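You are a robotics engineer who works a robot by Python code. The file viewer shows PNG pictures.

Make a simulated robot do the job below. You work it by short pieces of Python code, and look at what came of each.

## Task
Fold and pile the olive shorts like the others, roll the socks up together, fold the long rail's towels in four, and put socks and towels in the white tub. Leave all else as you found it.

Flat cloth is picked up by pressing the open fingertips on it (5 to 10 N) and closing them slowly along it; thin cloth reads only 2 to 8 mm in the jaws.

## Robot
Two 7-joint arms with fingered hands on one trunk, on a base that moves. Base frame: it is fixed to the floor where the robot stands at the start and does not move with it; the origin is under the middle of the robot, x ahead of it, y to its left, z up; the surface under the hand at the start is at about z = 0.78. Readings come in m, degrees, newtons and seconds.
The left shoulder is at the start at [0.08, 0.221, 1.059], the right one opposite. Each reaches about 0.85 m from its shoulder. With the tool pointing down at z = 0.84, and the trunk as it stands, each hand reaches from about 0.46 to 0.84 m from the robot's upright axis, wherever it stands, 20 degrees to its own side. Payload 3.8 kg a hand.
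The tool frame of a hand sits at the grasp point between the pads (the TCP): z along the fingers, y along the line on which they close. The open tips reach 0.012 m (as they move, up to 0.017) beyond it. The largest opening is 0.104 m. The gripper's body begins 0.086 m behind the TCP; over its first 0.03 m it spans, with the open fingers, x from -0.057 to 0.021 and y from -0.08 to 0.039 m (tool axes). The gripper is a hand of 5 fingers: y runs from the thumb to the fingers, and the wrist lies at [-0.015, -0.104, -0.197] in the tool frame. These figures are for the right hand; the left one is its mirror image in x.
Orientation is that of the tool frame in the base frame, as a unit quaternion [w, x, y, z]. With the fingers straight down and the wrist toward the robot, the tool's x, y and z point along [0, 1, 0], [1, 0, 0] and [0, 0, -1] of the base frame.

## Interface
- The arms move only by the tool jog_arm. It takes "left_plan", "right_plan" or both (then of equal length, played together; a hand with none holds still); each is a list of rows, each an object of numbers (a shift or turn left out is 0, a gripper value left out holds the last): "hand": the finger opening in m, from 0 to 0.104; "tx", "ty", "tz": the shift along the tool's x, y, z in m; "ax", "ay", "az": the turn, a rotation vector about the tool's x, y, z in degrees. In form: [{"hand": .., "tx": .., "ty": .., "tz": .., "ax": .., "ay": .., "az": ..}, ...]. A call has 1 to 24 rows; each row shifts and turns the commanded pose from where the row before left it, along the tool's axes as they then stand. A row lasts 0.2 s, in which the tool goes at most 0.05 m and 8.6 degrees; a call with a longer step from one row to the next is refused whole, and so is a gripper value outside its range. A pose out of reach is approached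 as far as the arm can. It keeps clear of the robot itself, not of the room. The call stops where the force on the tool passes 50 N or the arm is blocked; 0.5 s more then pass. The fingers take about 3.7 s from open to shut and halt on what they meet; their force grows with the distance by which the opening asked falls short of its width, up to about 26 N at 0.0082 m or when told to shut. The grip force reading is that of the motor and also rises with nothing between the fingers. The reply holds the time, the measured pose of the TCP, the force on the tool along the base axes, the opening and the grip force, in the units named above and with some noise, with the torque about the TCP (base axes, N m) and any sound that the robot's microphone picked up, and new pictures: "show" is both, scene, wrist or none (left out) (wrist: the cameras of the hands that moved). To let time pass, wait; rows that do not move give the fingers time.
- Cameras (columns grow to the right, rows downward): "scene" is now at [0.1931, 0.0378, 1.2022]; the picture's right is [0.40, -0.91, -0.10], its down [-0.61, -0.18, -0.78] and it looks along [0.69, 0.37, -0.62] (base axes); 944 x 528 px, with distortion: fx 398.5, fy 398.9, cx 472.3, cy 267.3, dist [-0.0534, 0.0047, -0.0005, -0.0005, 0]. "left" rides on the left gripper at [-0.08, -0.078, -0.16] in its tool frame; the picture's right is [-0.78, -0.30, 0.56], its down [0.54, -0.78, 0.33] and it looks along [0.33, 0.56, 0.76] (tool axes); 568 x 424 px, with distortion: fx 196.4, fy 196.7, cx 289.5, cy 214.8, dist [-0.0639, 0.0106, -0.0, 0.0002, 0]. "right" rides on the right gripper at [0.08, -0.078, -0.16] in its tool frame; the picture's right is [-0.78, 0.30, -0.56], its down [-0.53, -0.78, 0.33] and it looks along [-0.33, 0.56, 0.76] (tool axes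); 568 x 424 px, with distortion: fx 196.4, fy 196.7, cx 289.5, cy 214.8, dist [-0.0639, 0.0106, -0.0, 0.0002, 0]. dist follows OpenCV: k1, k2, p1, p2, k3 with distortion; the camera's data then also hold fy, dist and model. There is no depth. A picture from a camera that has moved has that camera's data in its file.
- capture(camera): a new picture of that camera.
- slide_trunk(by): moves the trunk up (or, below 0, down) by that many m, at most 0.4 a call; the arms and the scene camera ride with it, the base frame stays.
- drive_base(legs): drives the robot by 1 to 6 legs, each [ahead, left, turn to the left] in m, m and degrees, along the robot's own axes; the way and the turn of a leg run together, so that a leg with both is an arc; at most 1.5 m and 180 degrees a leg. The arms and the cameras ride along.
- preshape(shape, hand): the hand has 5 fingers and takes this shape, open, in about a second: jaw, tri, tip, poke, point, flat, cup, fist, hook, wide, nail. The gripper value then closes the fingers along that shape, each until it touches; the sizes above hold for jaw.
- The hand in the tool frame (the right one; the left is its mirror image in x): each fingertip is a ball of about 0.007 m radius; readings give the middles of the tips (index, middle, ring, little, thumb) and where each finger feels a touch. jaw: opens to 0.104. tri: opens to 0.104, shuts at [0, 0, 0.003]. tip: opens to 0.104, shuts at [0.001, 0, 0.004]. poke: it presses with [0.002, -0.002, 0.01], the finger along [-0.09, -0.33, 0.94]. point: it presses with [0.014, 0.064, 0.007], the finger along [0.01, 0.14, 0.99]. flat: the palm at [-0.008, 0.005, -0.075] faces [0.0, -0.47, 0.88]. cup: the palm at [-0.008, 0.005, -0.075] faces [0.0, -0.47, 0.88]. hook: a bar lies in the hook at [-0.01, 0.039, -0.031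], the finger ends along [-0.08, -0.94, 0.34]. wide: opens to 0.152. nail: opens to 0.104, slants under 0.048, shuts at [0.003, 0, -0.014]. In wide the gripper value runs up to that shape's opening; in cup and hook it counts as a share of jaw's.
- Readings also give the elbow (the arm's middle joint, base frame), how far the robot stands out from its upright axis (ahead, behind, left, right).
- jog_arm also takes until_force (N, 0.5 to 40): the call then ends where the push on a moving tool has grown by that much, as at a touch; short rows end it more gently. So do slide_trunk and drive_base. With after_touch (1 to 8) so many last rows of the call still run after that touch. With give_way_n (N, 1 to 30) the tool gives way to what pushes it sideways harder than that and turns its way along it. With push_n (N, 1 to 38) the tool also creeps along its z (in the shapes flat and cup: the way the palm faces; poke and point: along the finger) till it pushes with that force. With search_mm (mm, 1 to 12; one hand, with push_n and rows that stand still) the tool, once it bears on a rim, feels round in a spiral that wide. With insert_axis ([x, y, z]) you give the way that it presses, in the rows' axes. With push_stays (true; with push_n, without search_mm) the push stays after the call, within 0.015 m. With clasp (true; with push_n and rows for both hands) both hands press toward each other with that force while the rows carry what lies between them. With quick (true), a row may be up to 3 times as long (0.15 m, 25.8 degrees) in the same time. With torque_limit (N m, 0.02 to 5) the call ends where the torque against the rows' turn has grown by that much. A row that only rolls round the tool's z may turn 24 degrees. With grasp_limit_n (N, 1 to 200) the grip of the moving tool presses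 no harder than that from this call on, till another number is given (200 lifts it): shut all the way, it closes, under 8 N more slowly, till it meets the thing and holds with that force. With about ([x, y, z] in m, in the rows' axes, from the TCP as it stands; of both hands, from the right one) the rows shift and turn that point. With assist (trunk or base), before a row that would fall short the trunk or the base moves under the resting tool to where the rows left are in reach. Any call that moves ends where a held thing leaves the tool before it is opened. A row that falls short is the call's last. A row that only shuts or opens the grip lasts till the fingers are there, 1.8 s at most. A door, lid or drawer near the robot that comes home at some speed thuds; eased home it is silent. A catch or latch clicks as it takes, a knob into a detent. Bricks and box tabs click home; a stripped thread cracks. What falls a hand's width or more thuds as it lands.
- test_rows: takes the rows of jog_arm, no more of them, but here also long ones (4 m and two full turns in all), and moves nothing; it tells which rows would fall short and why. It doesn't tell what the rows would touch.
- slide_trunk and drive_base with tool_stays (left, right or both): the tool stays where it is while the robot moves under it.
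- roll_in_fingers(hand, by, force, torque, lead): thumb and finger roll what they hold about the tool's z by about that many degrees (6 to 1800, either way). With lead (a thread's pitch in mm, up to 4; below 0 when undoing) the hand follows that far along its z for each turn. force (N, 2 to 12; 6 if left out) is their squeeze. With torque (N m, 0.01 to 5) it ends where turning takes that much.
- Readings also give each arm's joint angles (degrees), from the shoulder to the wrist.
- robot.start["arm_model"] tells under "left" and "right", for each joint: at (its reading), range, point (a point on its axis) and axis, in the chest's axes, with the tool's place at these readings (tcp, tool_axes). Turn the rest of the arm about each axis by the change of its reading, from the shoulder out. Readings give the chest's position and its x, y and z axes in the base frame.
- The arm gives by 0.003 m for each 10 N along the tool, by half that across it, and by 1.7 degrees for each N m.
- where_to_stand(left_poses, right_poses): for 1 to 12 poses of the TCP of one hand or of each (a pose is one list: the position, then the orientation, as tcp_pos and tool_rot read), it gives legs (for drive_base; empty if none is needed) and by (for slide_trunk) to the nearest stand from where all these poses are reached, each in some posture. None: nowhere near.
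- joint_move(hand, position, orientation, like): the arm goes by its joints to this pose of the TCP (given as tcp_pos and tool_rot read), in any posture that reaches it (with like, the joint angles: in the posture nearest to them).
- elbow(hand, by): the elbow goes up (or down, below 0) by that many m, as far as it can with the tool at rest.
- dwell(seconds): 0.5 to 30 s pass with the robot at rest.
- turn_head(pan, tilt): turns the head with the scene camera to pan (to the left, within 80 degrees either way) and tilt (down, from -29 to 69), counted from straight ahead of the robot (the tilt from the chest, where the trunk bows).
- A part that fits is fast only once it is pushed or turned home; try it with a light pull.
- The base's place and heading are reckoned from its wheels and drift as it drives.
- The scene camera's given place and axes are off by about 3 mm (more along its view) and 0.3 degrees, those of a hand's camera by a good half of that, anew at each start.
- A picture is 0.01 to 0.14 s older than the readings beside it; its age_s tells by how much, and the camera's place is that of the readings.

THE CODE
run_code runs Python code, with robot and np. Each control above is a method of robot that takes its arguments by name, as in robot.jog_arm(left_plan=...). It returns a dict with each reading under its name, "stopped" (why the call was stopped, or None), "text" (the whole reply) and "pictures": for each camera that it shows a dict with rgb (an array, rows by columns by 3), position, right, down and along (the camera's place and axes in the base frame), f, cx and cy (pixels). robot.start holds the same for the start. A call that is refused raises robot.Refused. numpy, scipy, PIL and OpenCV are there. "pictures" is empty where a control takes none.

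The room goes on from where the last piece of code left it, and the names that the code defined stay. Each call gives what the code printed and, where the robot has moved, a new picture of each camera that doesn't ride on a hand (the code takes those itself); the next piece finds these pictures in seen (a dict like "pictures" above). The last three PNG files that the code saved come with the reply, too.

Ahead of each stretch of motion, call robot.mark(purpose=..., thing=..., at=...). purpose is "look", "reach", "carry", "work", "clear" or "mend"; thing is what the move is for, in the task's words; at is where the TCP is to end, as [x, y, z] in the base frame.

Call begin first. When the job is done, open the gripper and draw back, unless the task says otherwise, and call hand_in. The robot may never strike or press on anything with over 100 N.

Request:
begin()

```text
The code runs in /workdir/runs/start0.
t: 0.0
left_tcp_pos: [0.3964, 0.3062, 1.2941]
left_tool_rot: [0.0, 0.71, 0.704, -0.001]
left_force: [0.0, 0.0, 0.0]
left_wrist_torque: [0.0, 0.0, 0.0]
left_grip_width: 0.1036
left_grasp_force: 0.0
left_shape: jaw
left_fingertips: [[-0.0056, 0.0579, 0.0031], [0.0108, 0.0591, 0.0037], [0.0275, 0.06, 0.0], [0.0429, 0.0573, -0.0184], [0.0005, -0.0583, 0.0019]]
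left_joint angles: [164.7, 58.1, -85.3, 86.7, 102.3, -114.9, 31.6]
left_elbow: [0.167, 0.453, 1.2172]
right_tcp_pos: [0.5768, -0.0755, 1.2927]
right_tool_rot: [0.0, 0.706, 0.708, -0.004]
right_force: [0.0, 0.0, 0.0]
right_wrist_torque: [0.0, 0.0, 0.0]
right_grip_width: 0.1036
right_grasp_force: 0.0
right_shape: jaw
right_fingertips: [[0.0065, 0.0584, 0.0028], [-0.0114, 0.0584, 0.004], [-0.0279, 0.0593, -0.0003], [-0.0432, 0.057, -0.0194], [0.0005, -0.0587, 0.0014]]
right_joint angles: [152.7, 10.3, -91.8, 43.4, -82.4, 98.6, -146.7]
right_elbow: [0.2751, -0.244, 1.278]
trunk travel left (down, up): [-0.148, 0.309]
robot x, y, heading: [-0.0019, 0.0005, -0.1]
stands out: [0.65, 0.32, 0.52, 0.31]
chest position: [0.0417, 0.0001, 1.069]
chest axes: [[0.9691, 0.0, -0.2466], [0.0, 1.0, -0.0001], [0.2466, 0.0001, 0.9691]]
head pan, tilt: [24.2, 25.7]
at 0 s; pictures: scene
```

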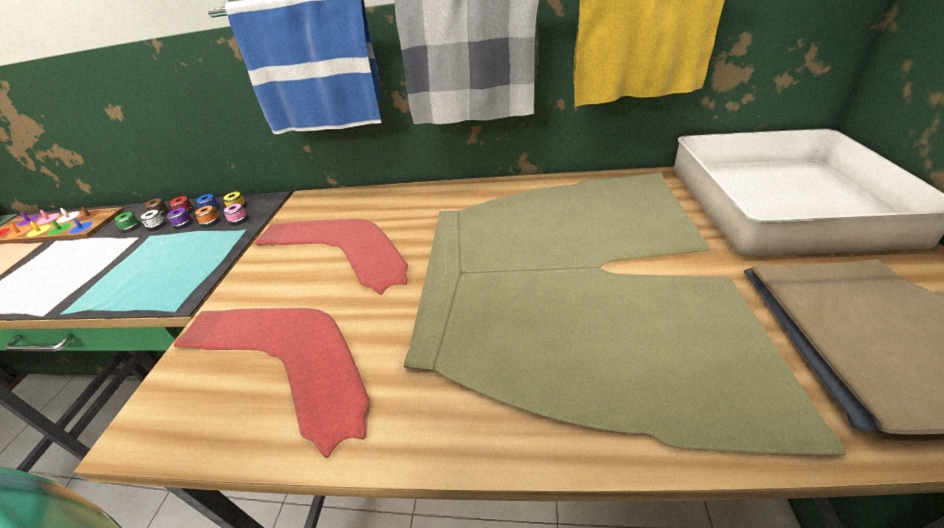

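```python
import json
from PIL import Image
s=robot.start
print(s.keys())
print({k:(v if k!='rgb' else v.shape) for k,v in s['pictures']['scene'].items()})
print(s['arm_model'])
Image.fromarray(s['pictures']['scene']['rgb']).resize((1888,1056),Image.LANCZOS).save('s0.png')
print([m for m in dir(robot) if not m.startswith('_')])
```

```text
dict_keys(['stopped', 'text', 't', 'left_tcp_pos', 'left_tool_rot', 'left_force', 'left_wrist_torque', 'left_grip_width', 'left_grasp_force', 'left_shape', 'left_fingertips', 'left_joint angles', 'left_elbow', 'right_tcp_pos', 'right_tool_rot', 'right_force', 'right_wrist_torque', 'right_grip_width', 'right_grasp_force', 'right_shape', 'right_fingertips', 'right_joint angles', 'right_elbow', 'trunk travel left (down, up)', 'robot x, y, heading', 'stands out', 'chest position', 'chest axes', 'head pan, tilt', 'pictures', 'arm_model'])
{'position': array([0.1931, 0.0378, 1.2022]), 'right': array([ 0.3968, -0.9123, -0.1009]), 'down': array([-0.6056, -0.1776, -0.7757]), 'along': array([ 0.6898,  0.3689, -0.623 ]), 'f': 398.5, 'cx': 472.3, 'cy': 267.3, 'fy': 398.9, 'dist': array([-0.0534,  0.0047, -0.0005, -0.0005,  0.    ]), 'model': 'radial', 'age_s': 0.045, 'rgb': (528, 944, 3)}
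{'left': {'at': [164.65, 58.06, -85.29, 86.73, 102.29, -114.86, 31.63], 'range': [[-66.0, 170.0], [-23.0, 147.0], [-147.0, 147.0], [2.0, 144.0], [-164.0, 164.0], [-115.0, 115.0], [-172.0, 172.0]], 'point': [[0.0396, 0.152, 0.0002], [0.0396, 0.221, 0.0002], [0.0519, 0.2954, 0.0449], [0.0847, 0.4532, 0.174], [0.1046, 0.429, 0.2784], [0.1385, 0.3224, 0.4714], [0.1814, 0.322, 0.4369]], 'axis': [[0.0, -1.0, -0.0001], [-0.9644, 0.0, 0.2644], [-0.1399, -0.8486, -0.5103], [0.9796, -0.0434, -0.1962], [-0.1521, 0.4781, -0.865], [-0.3369, -0.8479, -0.4094], [-0.7791, 0.0069, 0.6268]], 'slides': [False, False, False, False, False, False, False], 'tcp': [0.288, 0.3061, 0.3057], 'tool_axes': [[0.0096, 1.0, 0.0009], [0.9695, -0.0095, 0.245], [0.245, -0.0015, -0.9695]]}, 'right': {'at': [152.68, 10.32, -91.79, 43.44, -82.42, 98.62, -146.75], 'range': [[-66.0, 170.0], [-23.0, 147.0], [-147.0, 147.0], [2.0, 144.0], [-164.0, 164.0], [-115.0, 115.0], [-172.0, 172.0]], 'point': [[0.0396, -0.1522, 0.0002], [0.0396, -0.2212, 0.0002], [0.0792, -0.2369, 0.0768], [0.1747, -0.2444, 0.2597], [0.2238, -0.2119, 0.3515], [0.3138, -0.0901, 0.5153], [0.3565, -0.0903, 0.4807]], 'axis': [[0.0, -1.0, -0.0001], [0.8886, 0.0001, -0.4588], [0.4513, -0.1792, 0.8742], [-0.8856, 0.0306, 0.4635], [0.4032, 0.546, 0.7344], [-0.3455, 0.8339, -0.4304], [0.7774, -0.0025, -0.629]], 'slides': [False, False, False, False, False, False, False], 'tcp': [0.4629, -0.0758, 0.3491], 'tool_axes': [[-0.0007, 1.0, -0.0049], [0.9702, 0.0018, 0.2423], [0.2423, -0.0046, -0.9702]]}}
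['Refused', 'start']
at 0 s; pictures: s0.png
```

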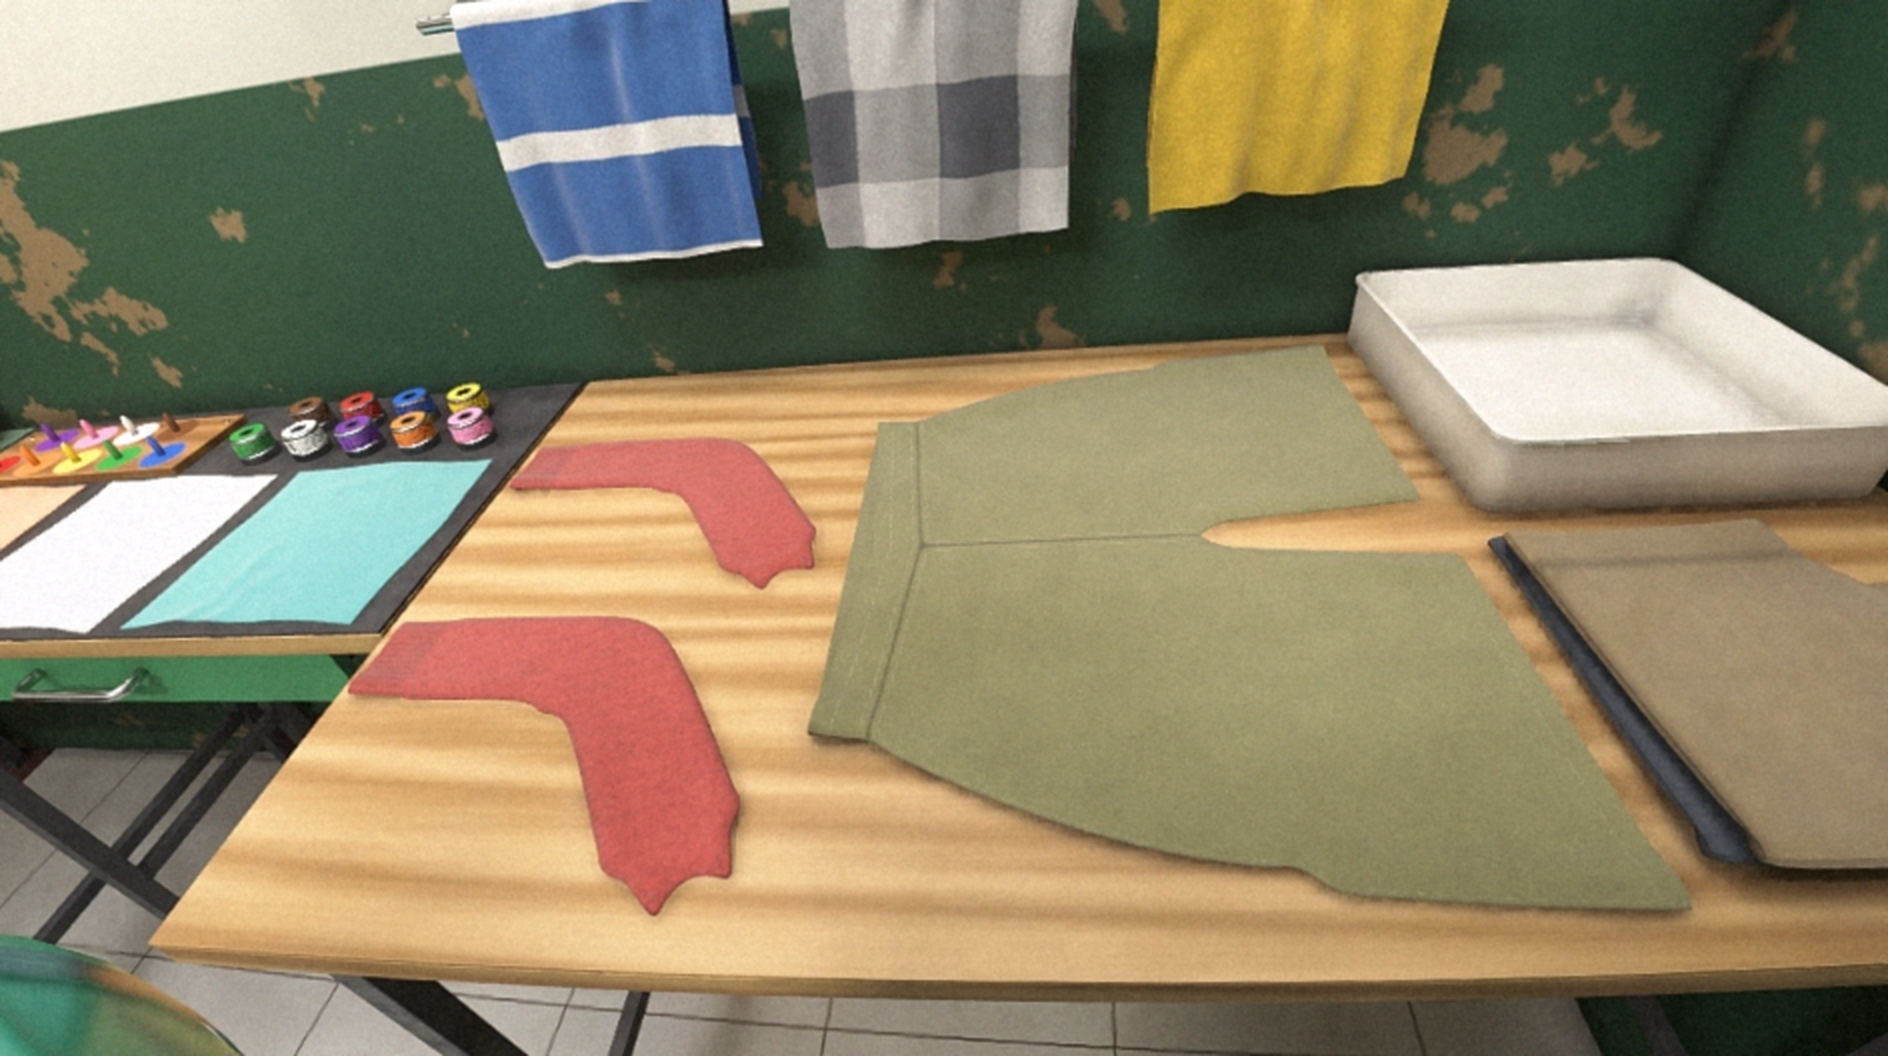

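```python
import cv2
from scipy.spatial.transform import Rotation as R
np.set_printoptions(precision=4,suppress=True,linewidth=160)
def K(p): return np.array([[p['f'],0,p['cx']],[0,p.get('fy',p['f']),p['cy']],[0,0,1.]])
def ray(p,u,v):
    n=cv2.undistortPointsIter(np.array([[[u,v]]],float),K(p),np.array(p['dist'],float),None,None,(3,50,1e-9))[0,0]
    d=np.array(p['right'])*n[0]+np.array(p['down'])*n[1]+np.array(p['along'])
    return d/np.linalg.norm(d)
def onz(p,u,v,z=0.78):
    d=ray(p,u,v);o=np.array(p['position']);return o+d*(z-o[2])/d[2]
def onx(p,u,v,x):
    d=ray(p,u,v);o=np.array(p['position']);return o+d*(x-o[0])/d[0]
def proj(p,X):
    X=np.atleast_2d(np.array(X,float))-np.array(p['position'])
    c=np.stack([X@np.array(p['right']),X@np.array(p['down']),X@np.array(p['along'])],1)
    x=c[:,0]/c[:,2];y=c[:,1]/c[:,2];r2=x*x+y*y;k1,k2,p1,p2,k3=p['dist']
    f=1+k1*r2+k2*r2*r2+k3*r2**3
    xd=x*f+2*p1*x*y+p2*(r2+2*x*x);yd=y*f+p1*(r2+2*y*y)+2*p2*x*y
    o=np.stack([xd*p['f']+p['cx'],yd*p.get('fy',p['f'])+p['cy']],1)
    o[(c[:,2]<0.02)|(r2>6)]=-1e4
    return o
def tri(obs):
    A=np.zeros((3,3));b=np.zeros(3)
    for p,u,v in obs:
        d=ray(p,u,v);M=np.eye(3)-np.outer(d,d);A+=M;b+=M@np.array(p['position'])
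    X=np.linalg.solve(A,b)
    return X,[proj(p,X)[0]-[u,v] for p,u,v in obs]
def save(p,name,sc=2,box=None):
    im=Image.fromarray(p['rgb'])
    if box: im=im.crop(box)
    im.resize((int(im.width*sc),int(im.height*sc)),Image.LANCZOS).save(name)
def ortho(p,name,z=0.78,xr=(0.25,1.05),yr=(-0.65,0.85),res=0.001,marks=()):
    # top view: up = +x, left = +y
    xs=np.arange(xr[1],xr[0],-res);ys=np.arange(yr[1],yr[0],-res)
    Y,X=np.meshgrid(ys,xs)
    uv=proj(p,np.stack([X.ravel(),Y.ravel(),np.full(X.size,z)],1)).astype(np.float32)
    im=cv2.remap(p['rgb'],uv[:,0].reshape(X.shape),uv[:,1].reshape(X.shape),cv2.INTER_CUBIC)
    raw=im.copy();ov=im.copy()
    for x in np.arange(np.ceil(xr[0]*10)/10,xr[1],0.1):
        r=int(round((xr[1]-x)/res));cv2.line(ov,(0,r),(im.shape[1],r),(0,255,255),1)
    for y in np.arange(np.ceil(yr[0]*10)/10,yr[1],0.1):
        c=int(round((yr[1]-y)/res));cv2.line(ov,(c,0),(c,im.shape[0]),(0,255,255),1)
    im=cv2.addWeighted(im,0.6,ov,0.4,0)
    for x in np.arange(np.ceil(xr[0]*10)/10,xr[1],0.1):
        r=int(round((xr[1]-x)/res));cv2.putText(im,'%.1f'%x,(2,r-2),0,0.5,(255,255,255),1)
    for y in np.arange(np.ceil(yr[0]*10)/10,yr[1],0.1):
        c=int(round((yr[1]-y)/res));cv2.putText(im,'%.1f'%y,(c+2,14),0,0.5,(255,255,255),1)
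    for m in marks:
        cv2.drawMarker(im,(int(round((yr[1]-m[1])/res)),int(round((xr[1]-m[0])/res))),(255,0,255),0,12,1)
    if name: Image.fromarray(im).save(name)
    return raw
P0=s['pictures']['scene']
robot.mark(purpose='look',thing='the pile of shorts and the white tub',at=list(s['right_tcp_pos']))
r=robot.turn_head(pan=-20,tilt=28);P1=r['pictures']['scene'];save(P1,'p1.png')
robot.mark(purpose='look',thing="the rails and towels",at=list(s['right_tcp_pos']))
r=robot.turn_head(pan=10,tilt=-8);P2=r['pictures']['scene'];save(P2,'p2.png')
ortho(P0,'o0.png')
print(r['text'])
```

```text
t: 2.9
left_tcp_pos: [0.3963, 0.3062, 1.2941]
left_tool_rot: [0.0, 0.71, 0.704, -0.001]
left_force: [0.0, 0.0, 0.0]
left_wrist_torque: [0.0, -0.01, 0.0]
left_grip_width: 0.1036
left_grasp_force: 0.2
left_shape: jaw
left_fingertips: [[-0.0056, 0.0579, 0.0031], [0.0108, 0.0591, 0.0037], [0.0275, 0.06, 0.0], [0.0429, 0.0573, -0.0184], [0.0005, -0.0583, 0.0019]]
left_joint angles: [164.7, 58.1, -85.3, 86.7, 102.3, -114.9, 31.6]
left_elbow: [0.167, 0.453, 1.2172]
right_tcp_pos: [0.5767, -0.0755, 1.2928]
right_tool_rot: [0.0, 0.706, 0.708, -0.004]
right_force: [0.0, 0.0, 0.1]
right_wrist_torque: [0.0, 0.01, 0.0]
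right_grip_width: 0.1036
right_grasp_force: 0.0
right_shape: jaw
right_fingertips: [[0.0065, 0.0584, 0.0028], [-0.0114, 0.0584, 0.004], [-0.0279, 0.0593, -0.0003], [-0.0432, 0.057, -0.0194], [0.0005, -0.0587, 0.0014]]
right_joint angles: [152.7, 10.3, -91.8, 43.4, -82.4, 98.6, -146.7]
right_elbow: [0.2751, -0.244, 1.278]
trunk travel left (down, up): [-0.148, 0.309]
robot x, y, heading: [-0.0019, 0.0005, -0.1]
stands out: [0.65, 0.32, 0.52, 0.31]
chest position: [0.0417, 0.0001, 1.069]
chest axes: [[0.9691, 0.0, -0.2465], [0.0, 1.0, -0.0001], [0.2465, 0.0001, 0.9691]]
head pan, tilt: [9.9, -7.9]
at 3 s; pictures: scene, p1.png, p2.png, o0.png
```

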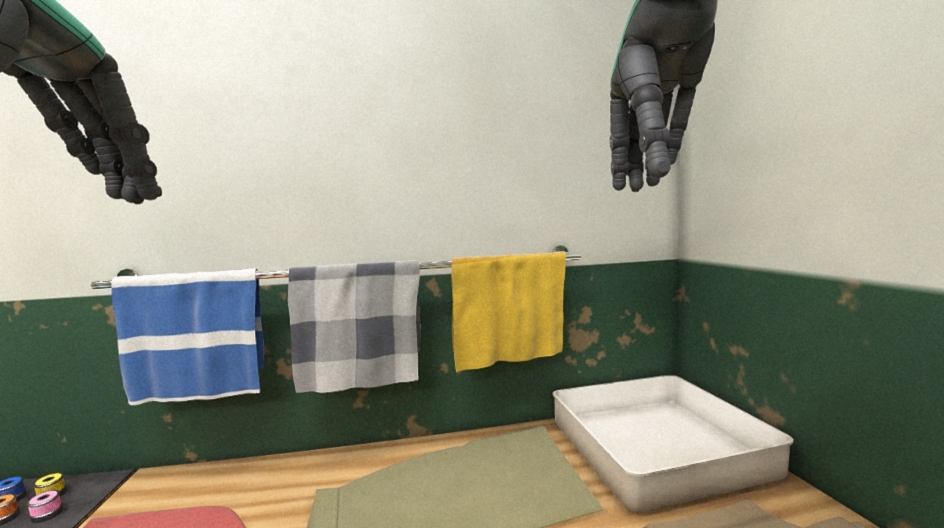

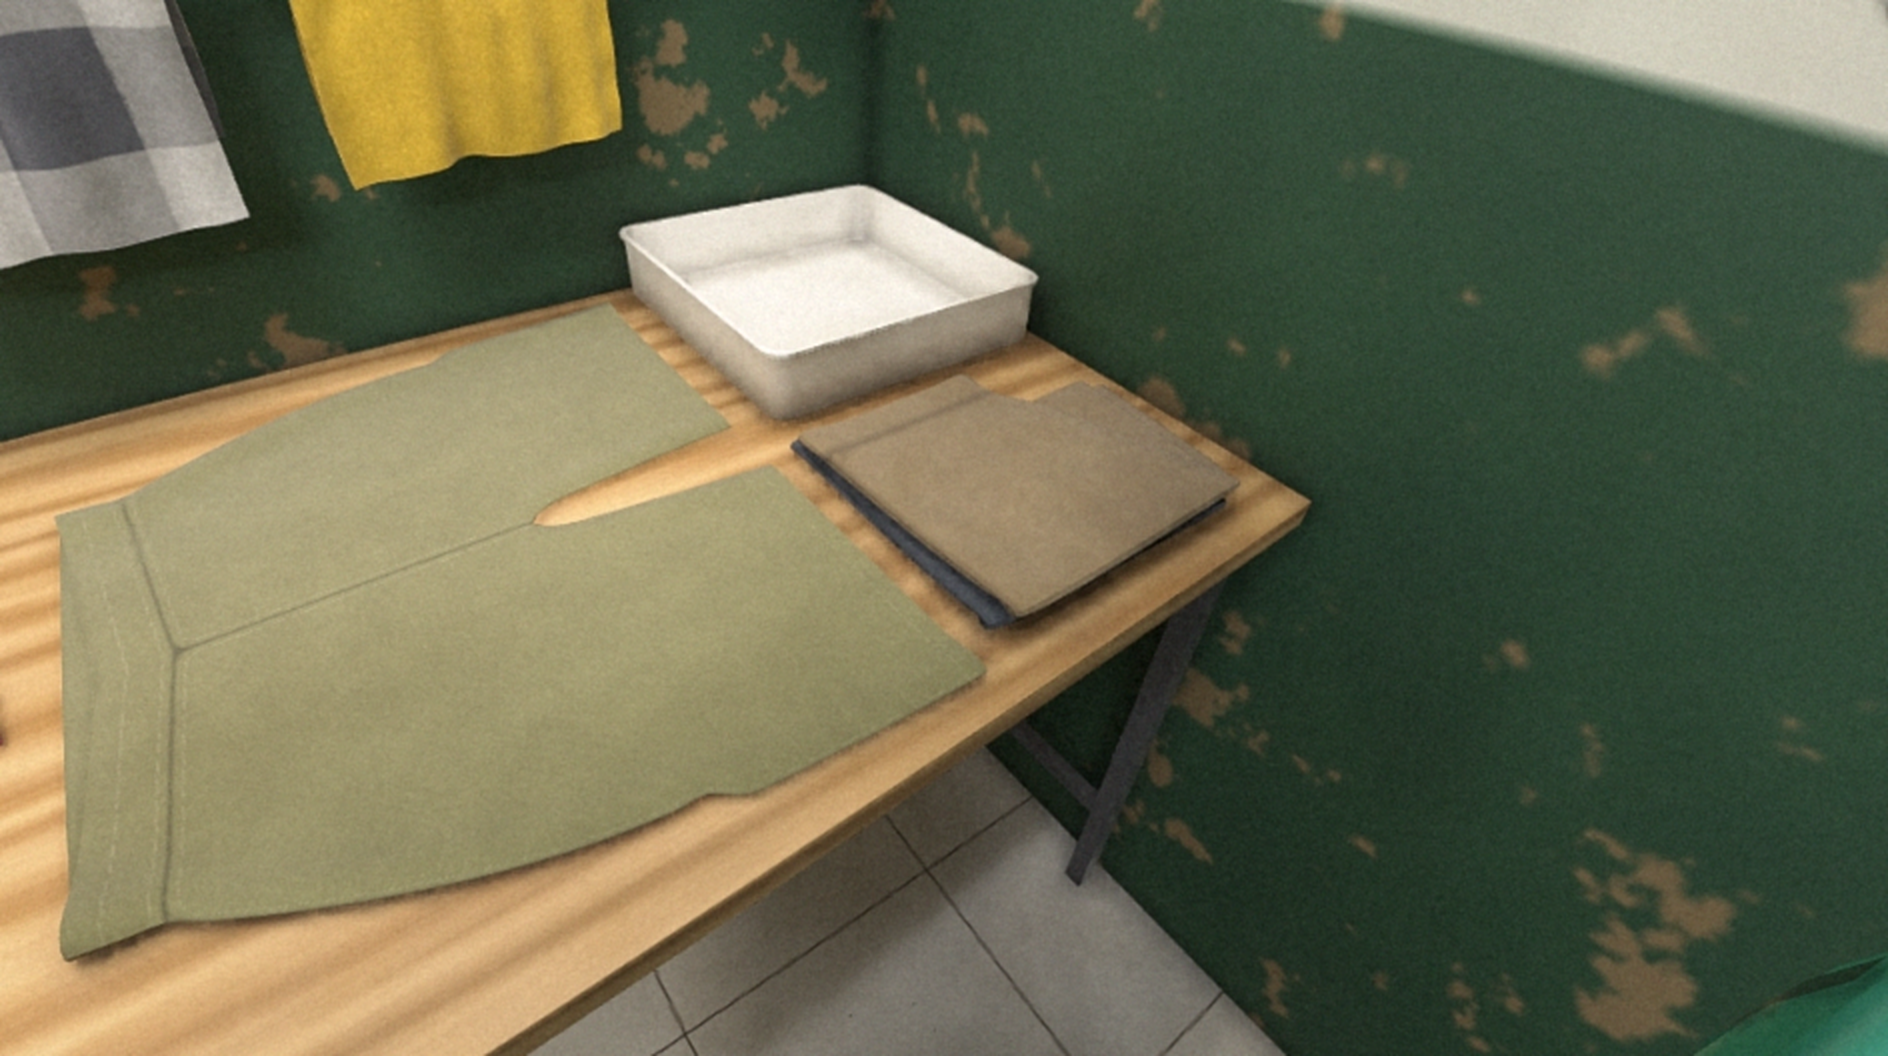

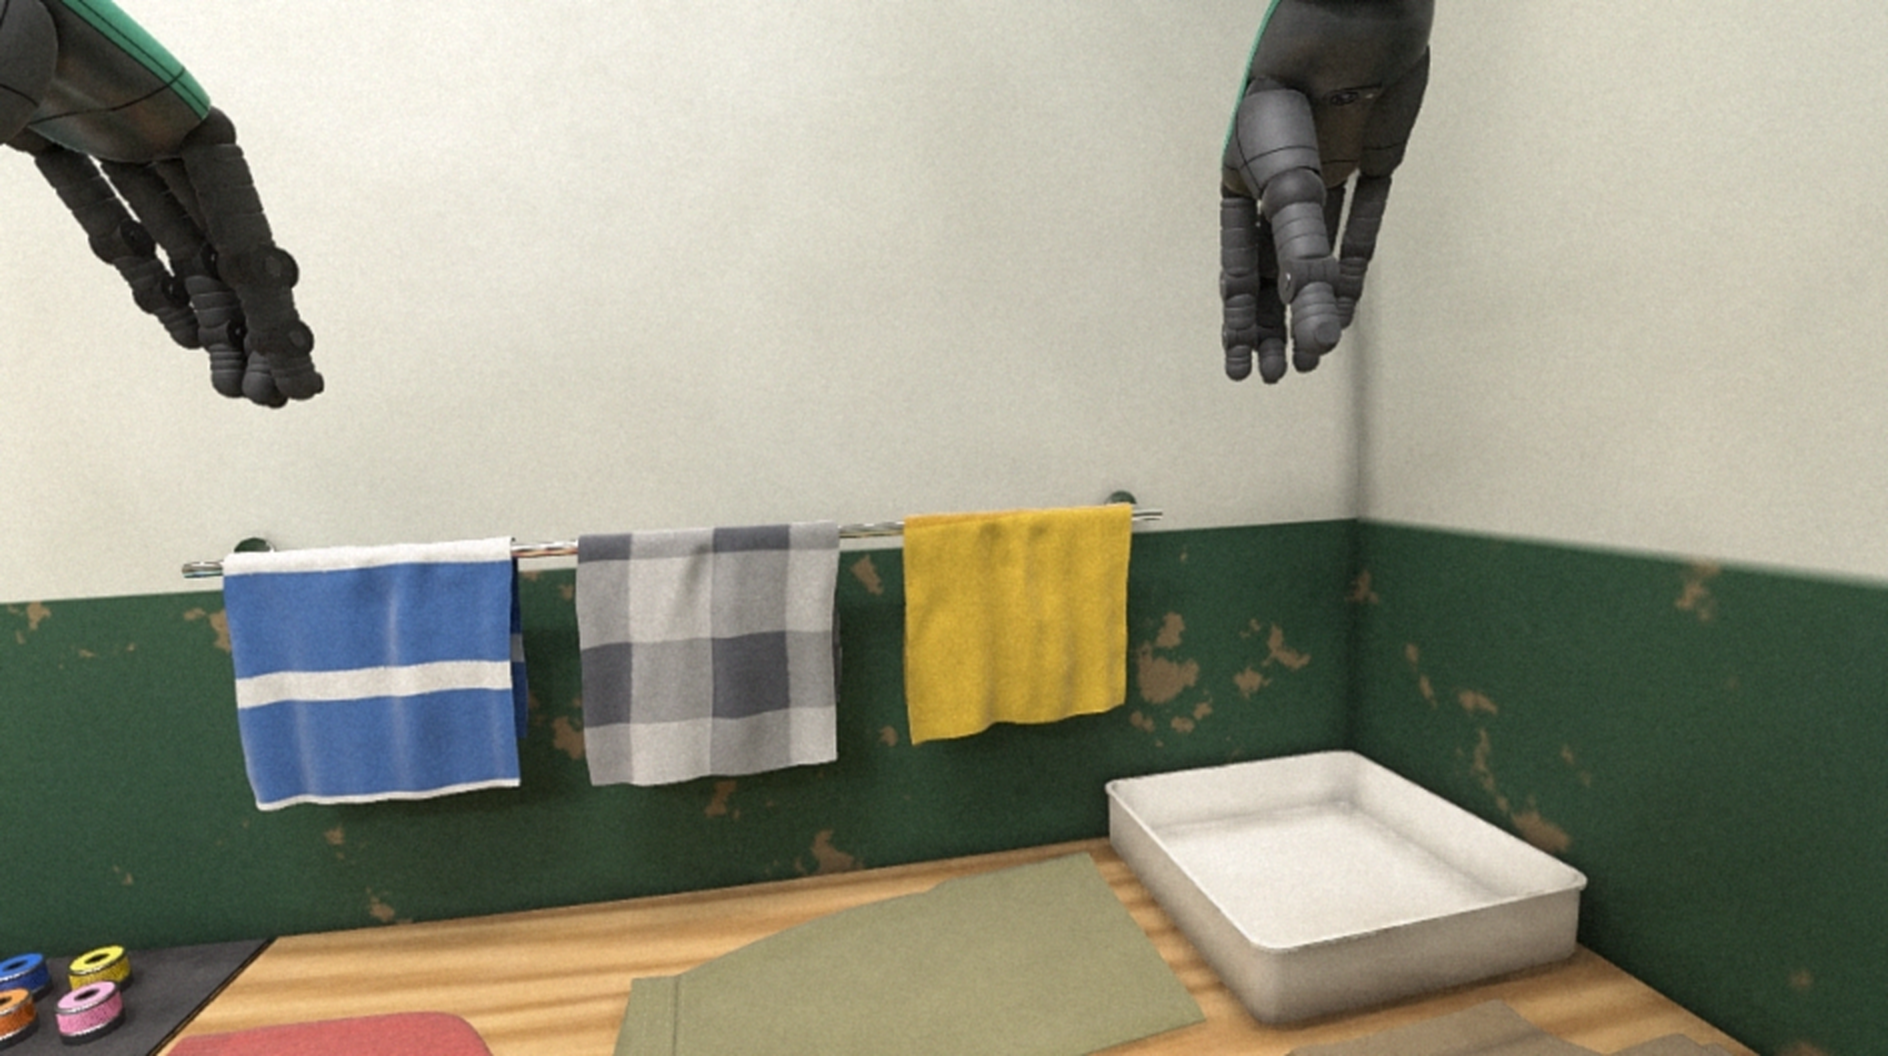

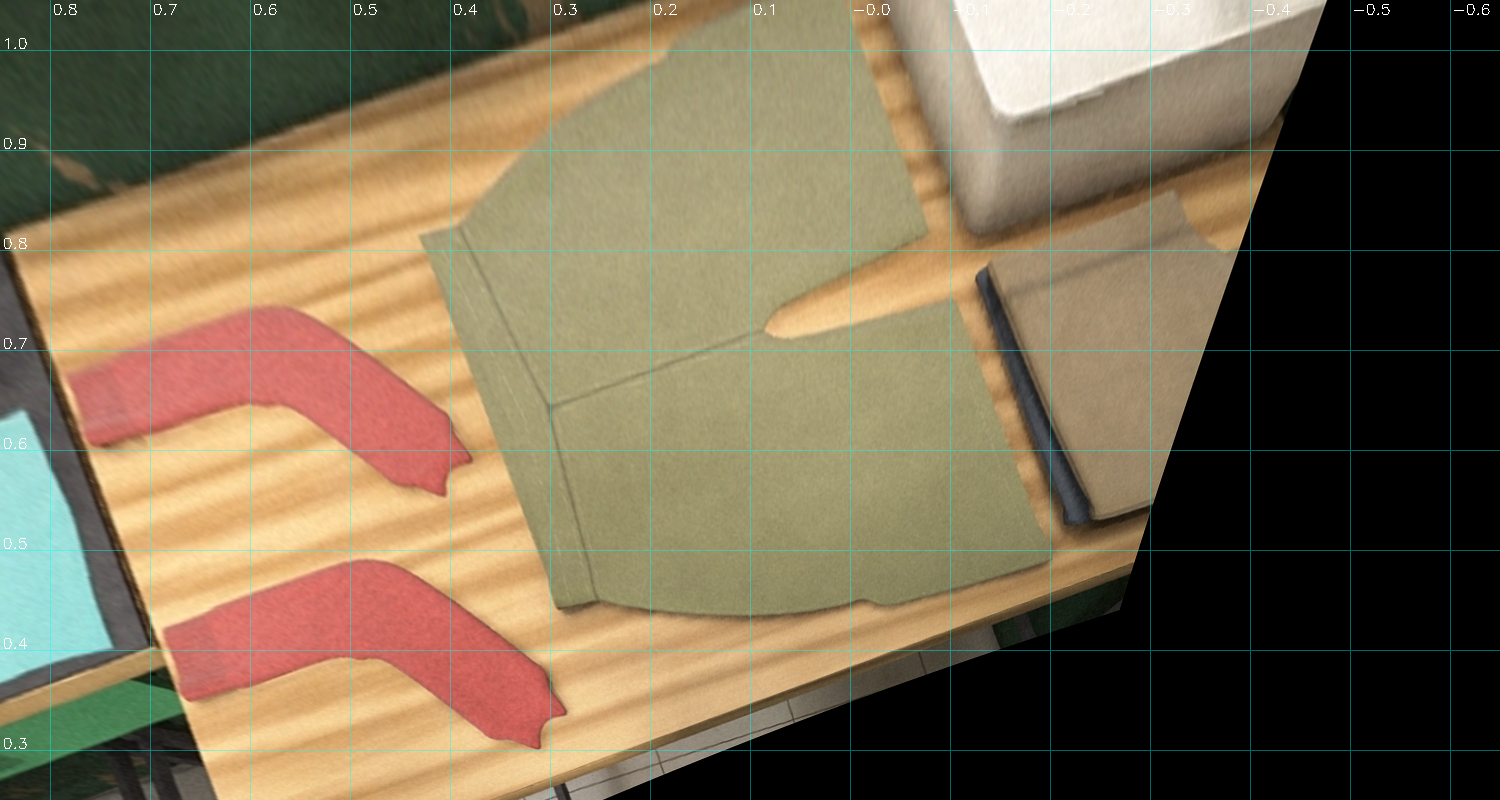

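```python
a=robot.capture(camera='left');b=robot.capture(camera='right')
print(a.keys())
L0=a['pictures']['left'];R0=b['pictures']['right']
save(L0,'l0.png');save(R0,'r0.png')
robot.mark(purpose='look',thing="the other rail",at=list(s['right_tcp_pos']))
r=robot.turn_head(pan=65,tilt=5);P3=r['pictures']['scene'];save(P3,'p3.png')
```

```text
dict_keys(['stopped', 'text', 'taken', 'pictures'])
at 5 s; pictures: scene, l0.png, r0.png, p3.png
```

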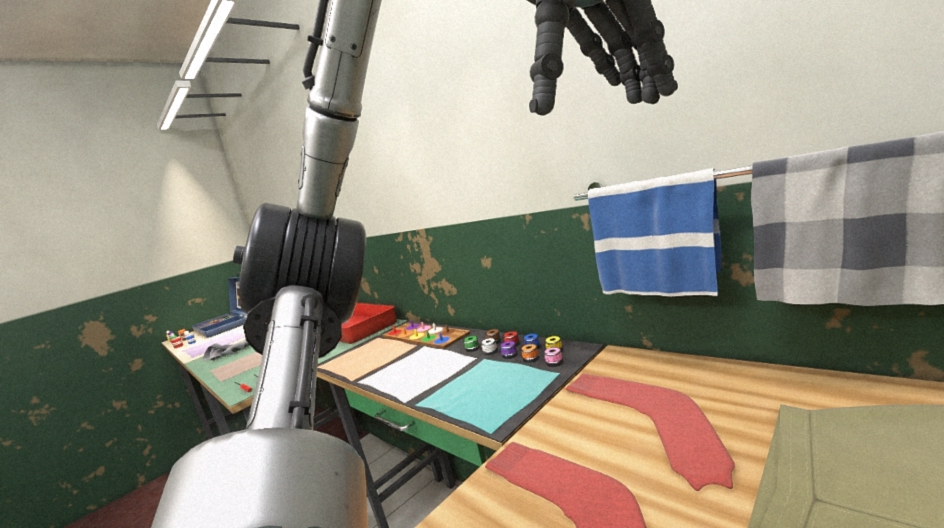

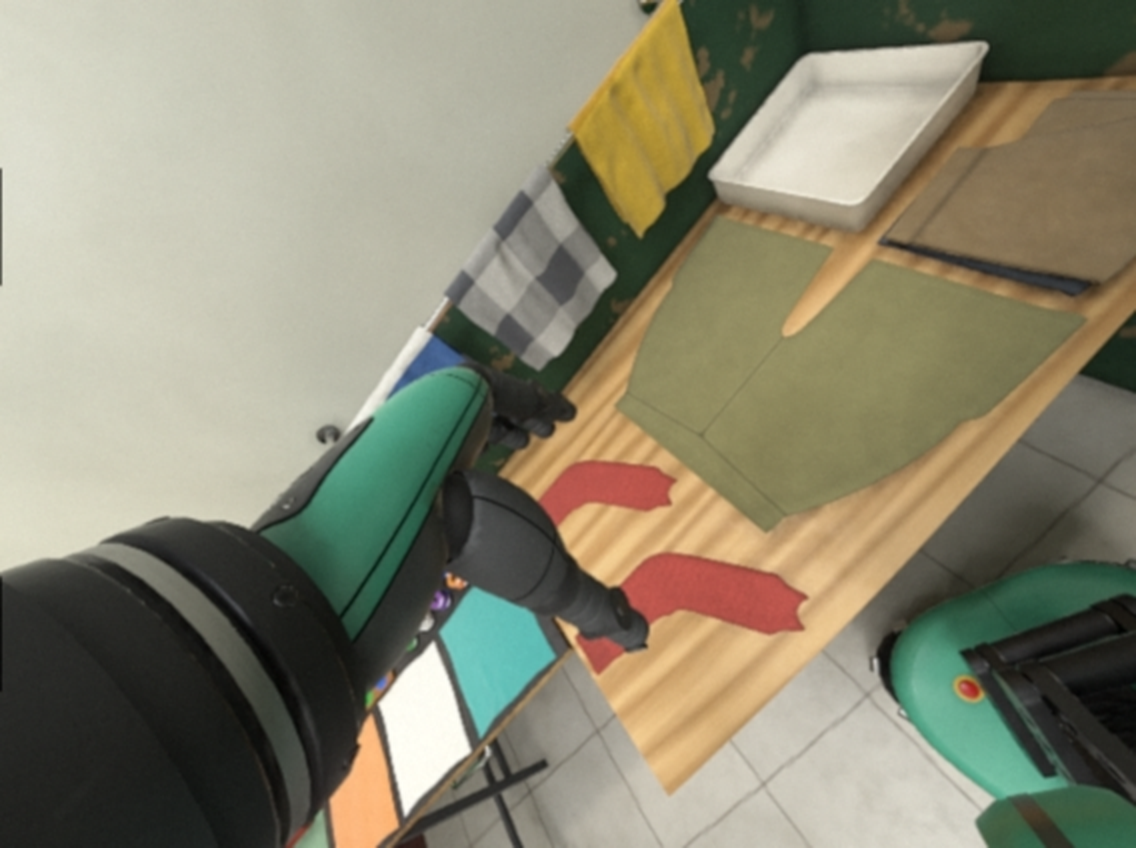

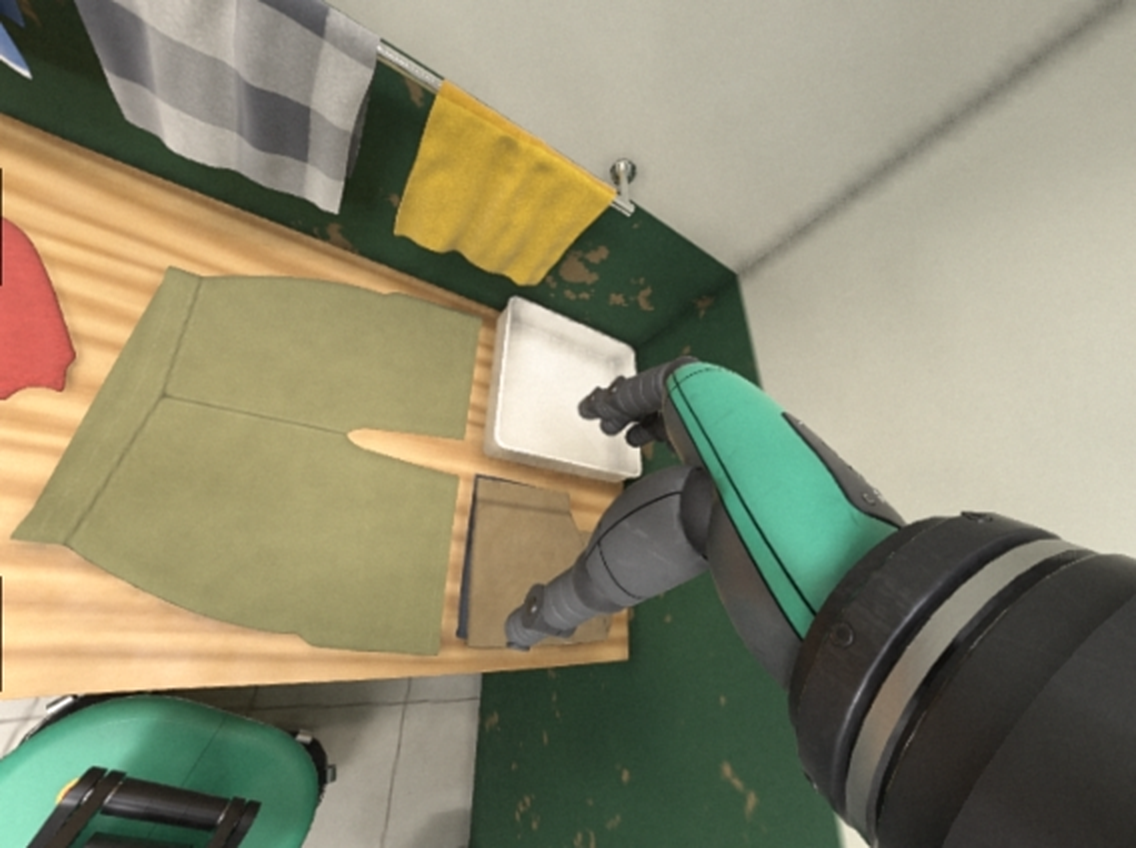

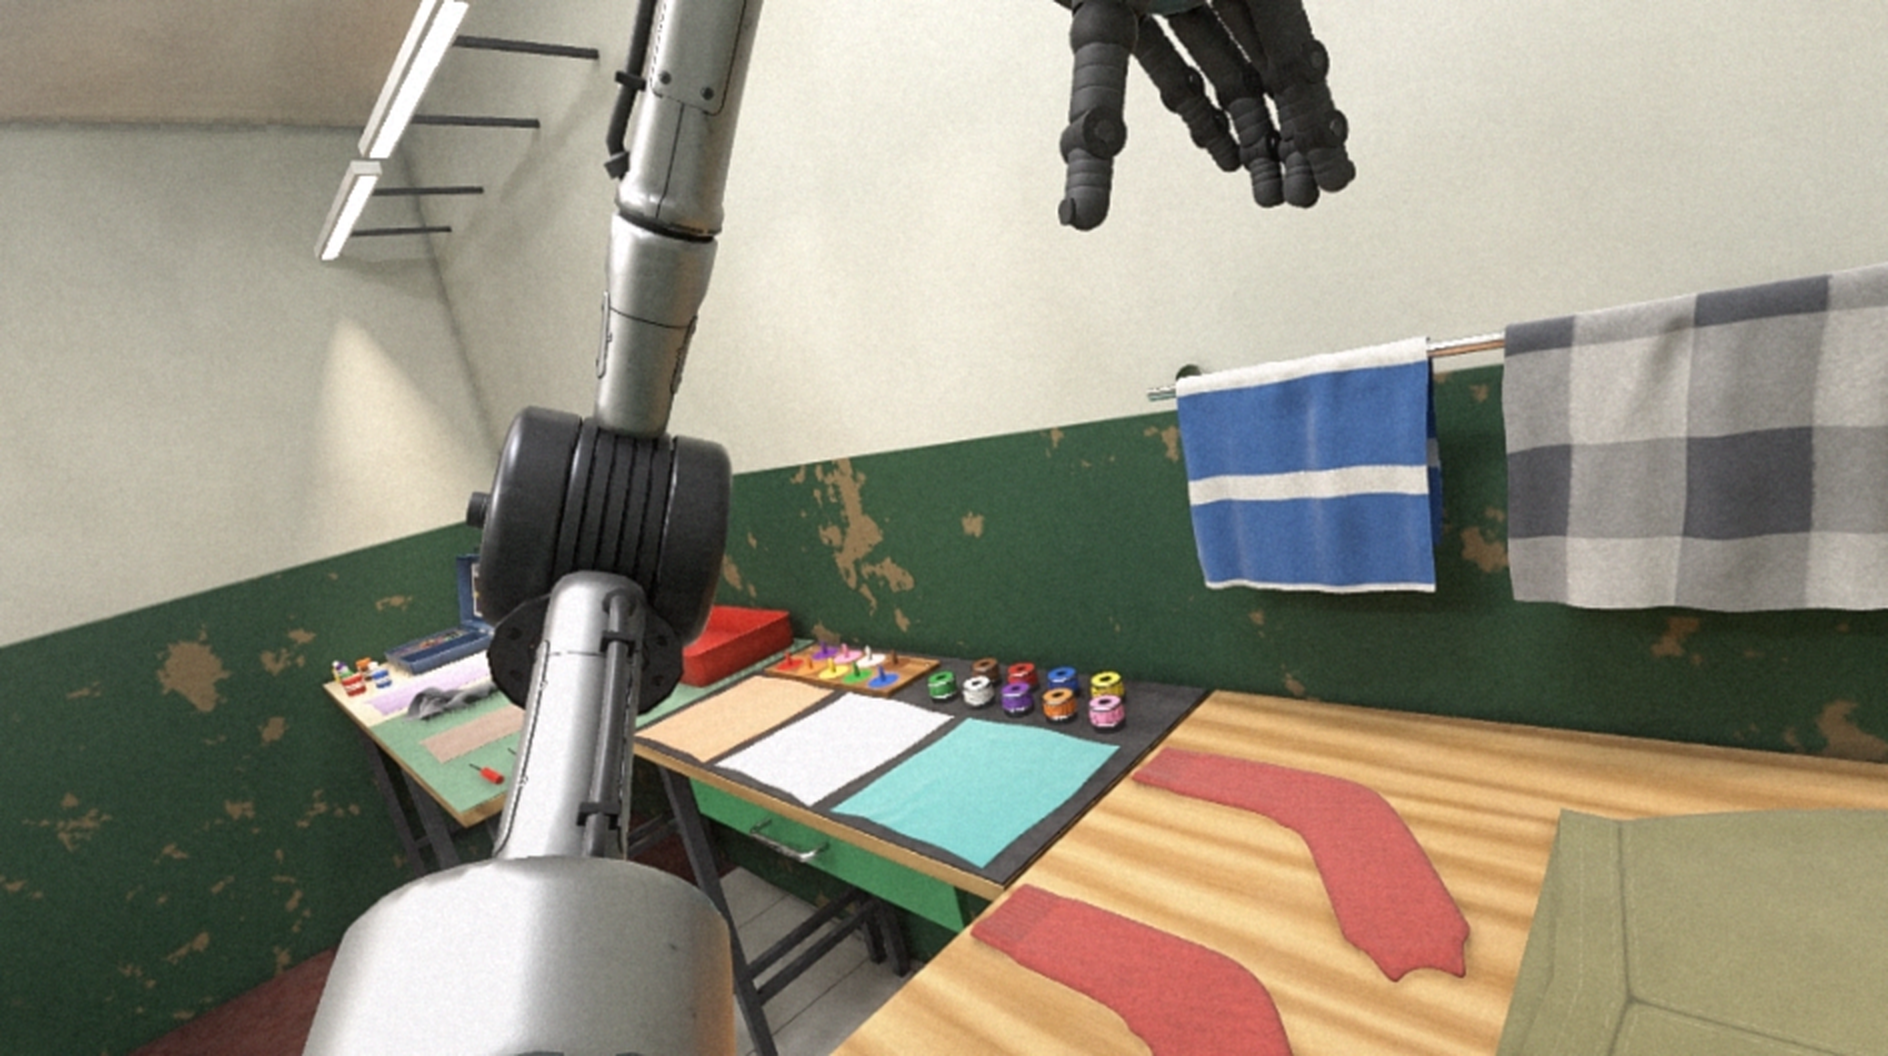

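```python
# triangulate some corners
def T2(*o): 
    X,e=tri([(p,u/2,v/2) for p,u,v in o]);print(X,np.round(e,1).tolist());return X
print('crotch');T2((P0,1201,537),(P1,533,521),(L0,784,334),(R0,347,434))
print('hem near outer');T2((P0,1690,907),(P1,986,673),(L0,1086,320),(R0,439,654))
print('hem far outer');T2((P0,1325,346),(P1,611,304),(L0,719,217),(R0,480,318))
print('waist far');T2((P0,879,423),(P1,55,517),(L0,616,408),(R0,168,266))
print('waist near');T2((P0,808,733),(P1,62,957),(L0,768,532),(R0,11,538))
print('table FL');T2((P0,150,943),(L0,669,795))
print('table FR');T2((P1,1311,503),(R0,629,659))
for p,u,v in [(P0,150,943),(P0,1888,963),(P0,900,978),(P1,1311,503),(P1,486,1056),(P0,590,381),(P0,1345,333),(P1,1030,333)]:
    print(onz(p,u/2,v/2))
```

```text
crotch
[0.7182 0.0804 0.7837] [[3.0, -1.8], [-0.1, 0.5], [-0.4, 1.4], [0.0, -0.2]]
hem near outer
[ 0.4899 -0.2044  0.7826] [[5.0, 1.0], [1.0, 0.3], [-1.6, -0.0], [-1.2, -0.2]]
hem far outer
[1.0627 0.0119 0.7921] [[-0.0, -0.5], [-1.1, 0.4], [-0.7, -0.1], [0.6, 1.2]]
waist far
[0.7941 0.4146 0.7928] [[1.3, -0.0], [-1.3, 0.6], [-0.3, -0.1], [-0.3, 0.3]]
waist near
[0.4368 0.2819 0.7929] [[2.8, -1.3], [-1.2, 1.7], [0.0, 0.7], [-0.4, -0.3]]
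table FL
[0.1648 0.5998 0.7766] [[1.8, -0.9], [0.1, 0.7]]
table FR
[ 0.5976 -0.573   0.774 ] [[1.4, -0.4], [-0.5, -0.5]]
[0.1633 0.5963 0.78  ]
[ 0.4882 -0.2843  0.78  ]
[0.3229 0.1658 0.78  ]
[ 0.5914 -0.5617  0.78  ]
[0.3481 0.0955 0.78  ]
[0.8158 0.8437 0.78  ]
[ 1.1244 -0.0084  0.78  ]
[ 0.9371 -0.4365  0.78  ]
at 5 s; pictures: none, as the robot has not moved
```

```python
TH=np.radians(20.3)
RT=R.from_euler('z',TH).as_matrix()   # table axes -> base
OT=np.zeros(3)
def t2b(p): return RT@np.array(p,float)+OT
def b2t(p): return RT.T@(np.array(p,float)-OT)
def camT(p):
    q=dict(p);q['position']=b2t(p['position'])
    for k in('right','down','along'): q[k]=RT.T@np.array(p[k])
    return q
ortho(camT(P0),'o0.png',z=0.787,xr=(0.3,1.12),yr=(-0.8,0.6),res=0.0008)
ortho(camT(P1),'o1.png',z=0.805,xr=(0.3,0.8),yr=(-0.8,-0.25),res=0.0005)
ortho(camT(L0),'o2.png',z=0.805,xr=(0.3,0.8),yr=(-0.8,-0.25),res=0.0005)
```

```text
at 5 s; pictures: o0.png, o1.png, o2.png
```

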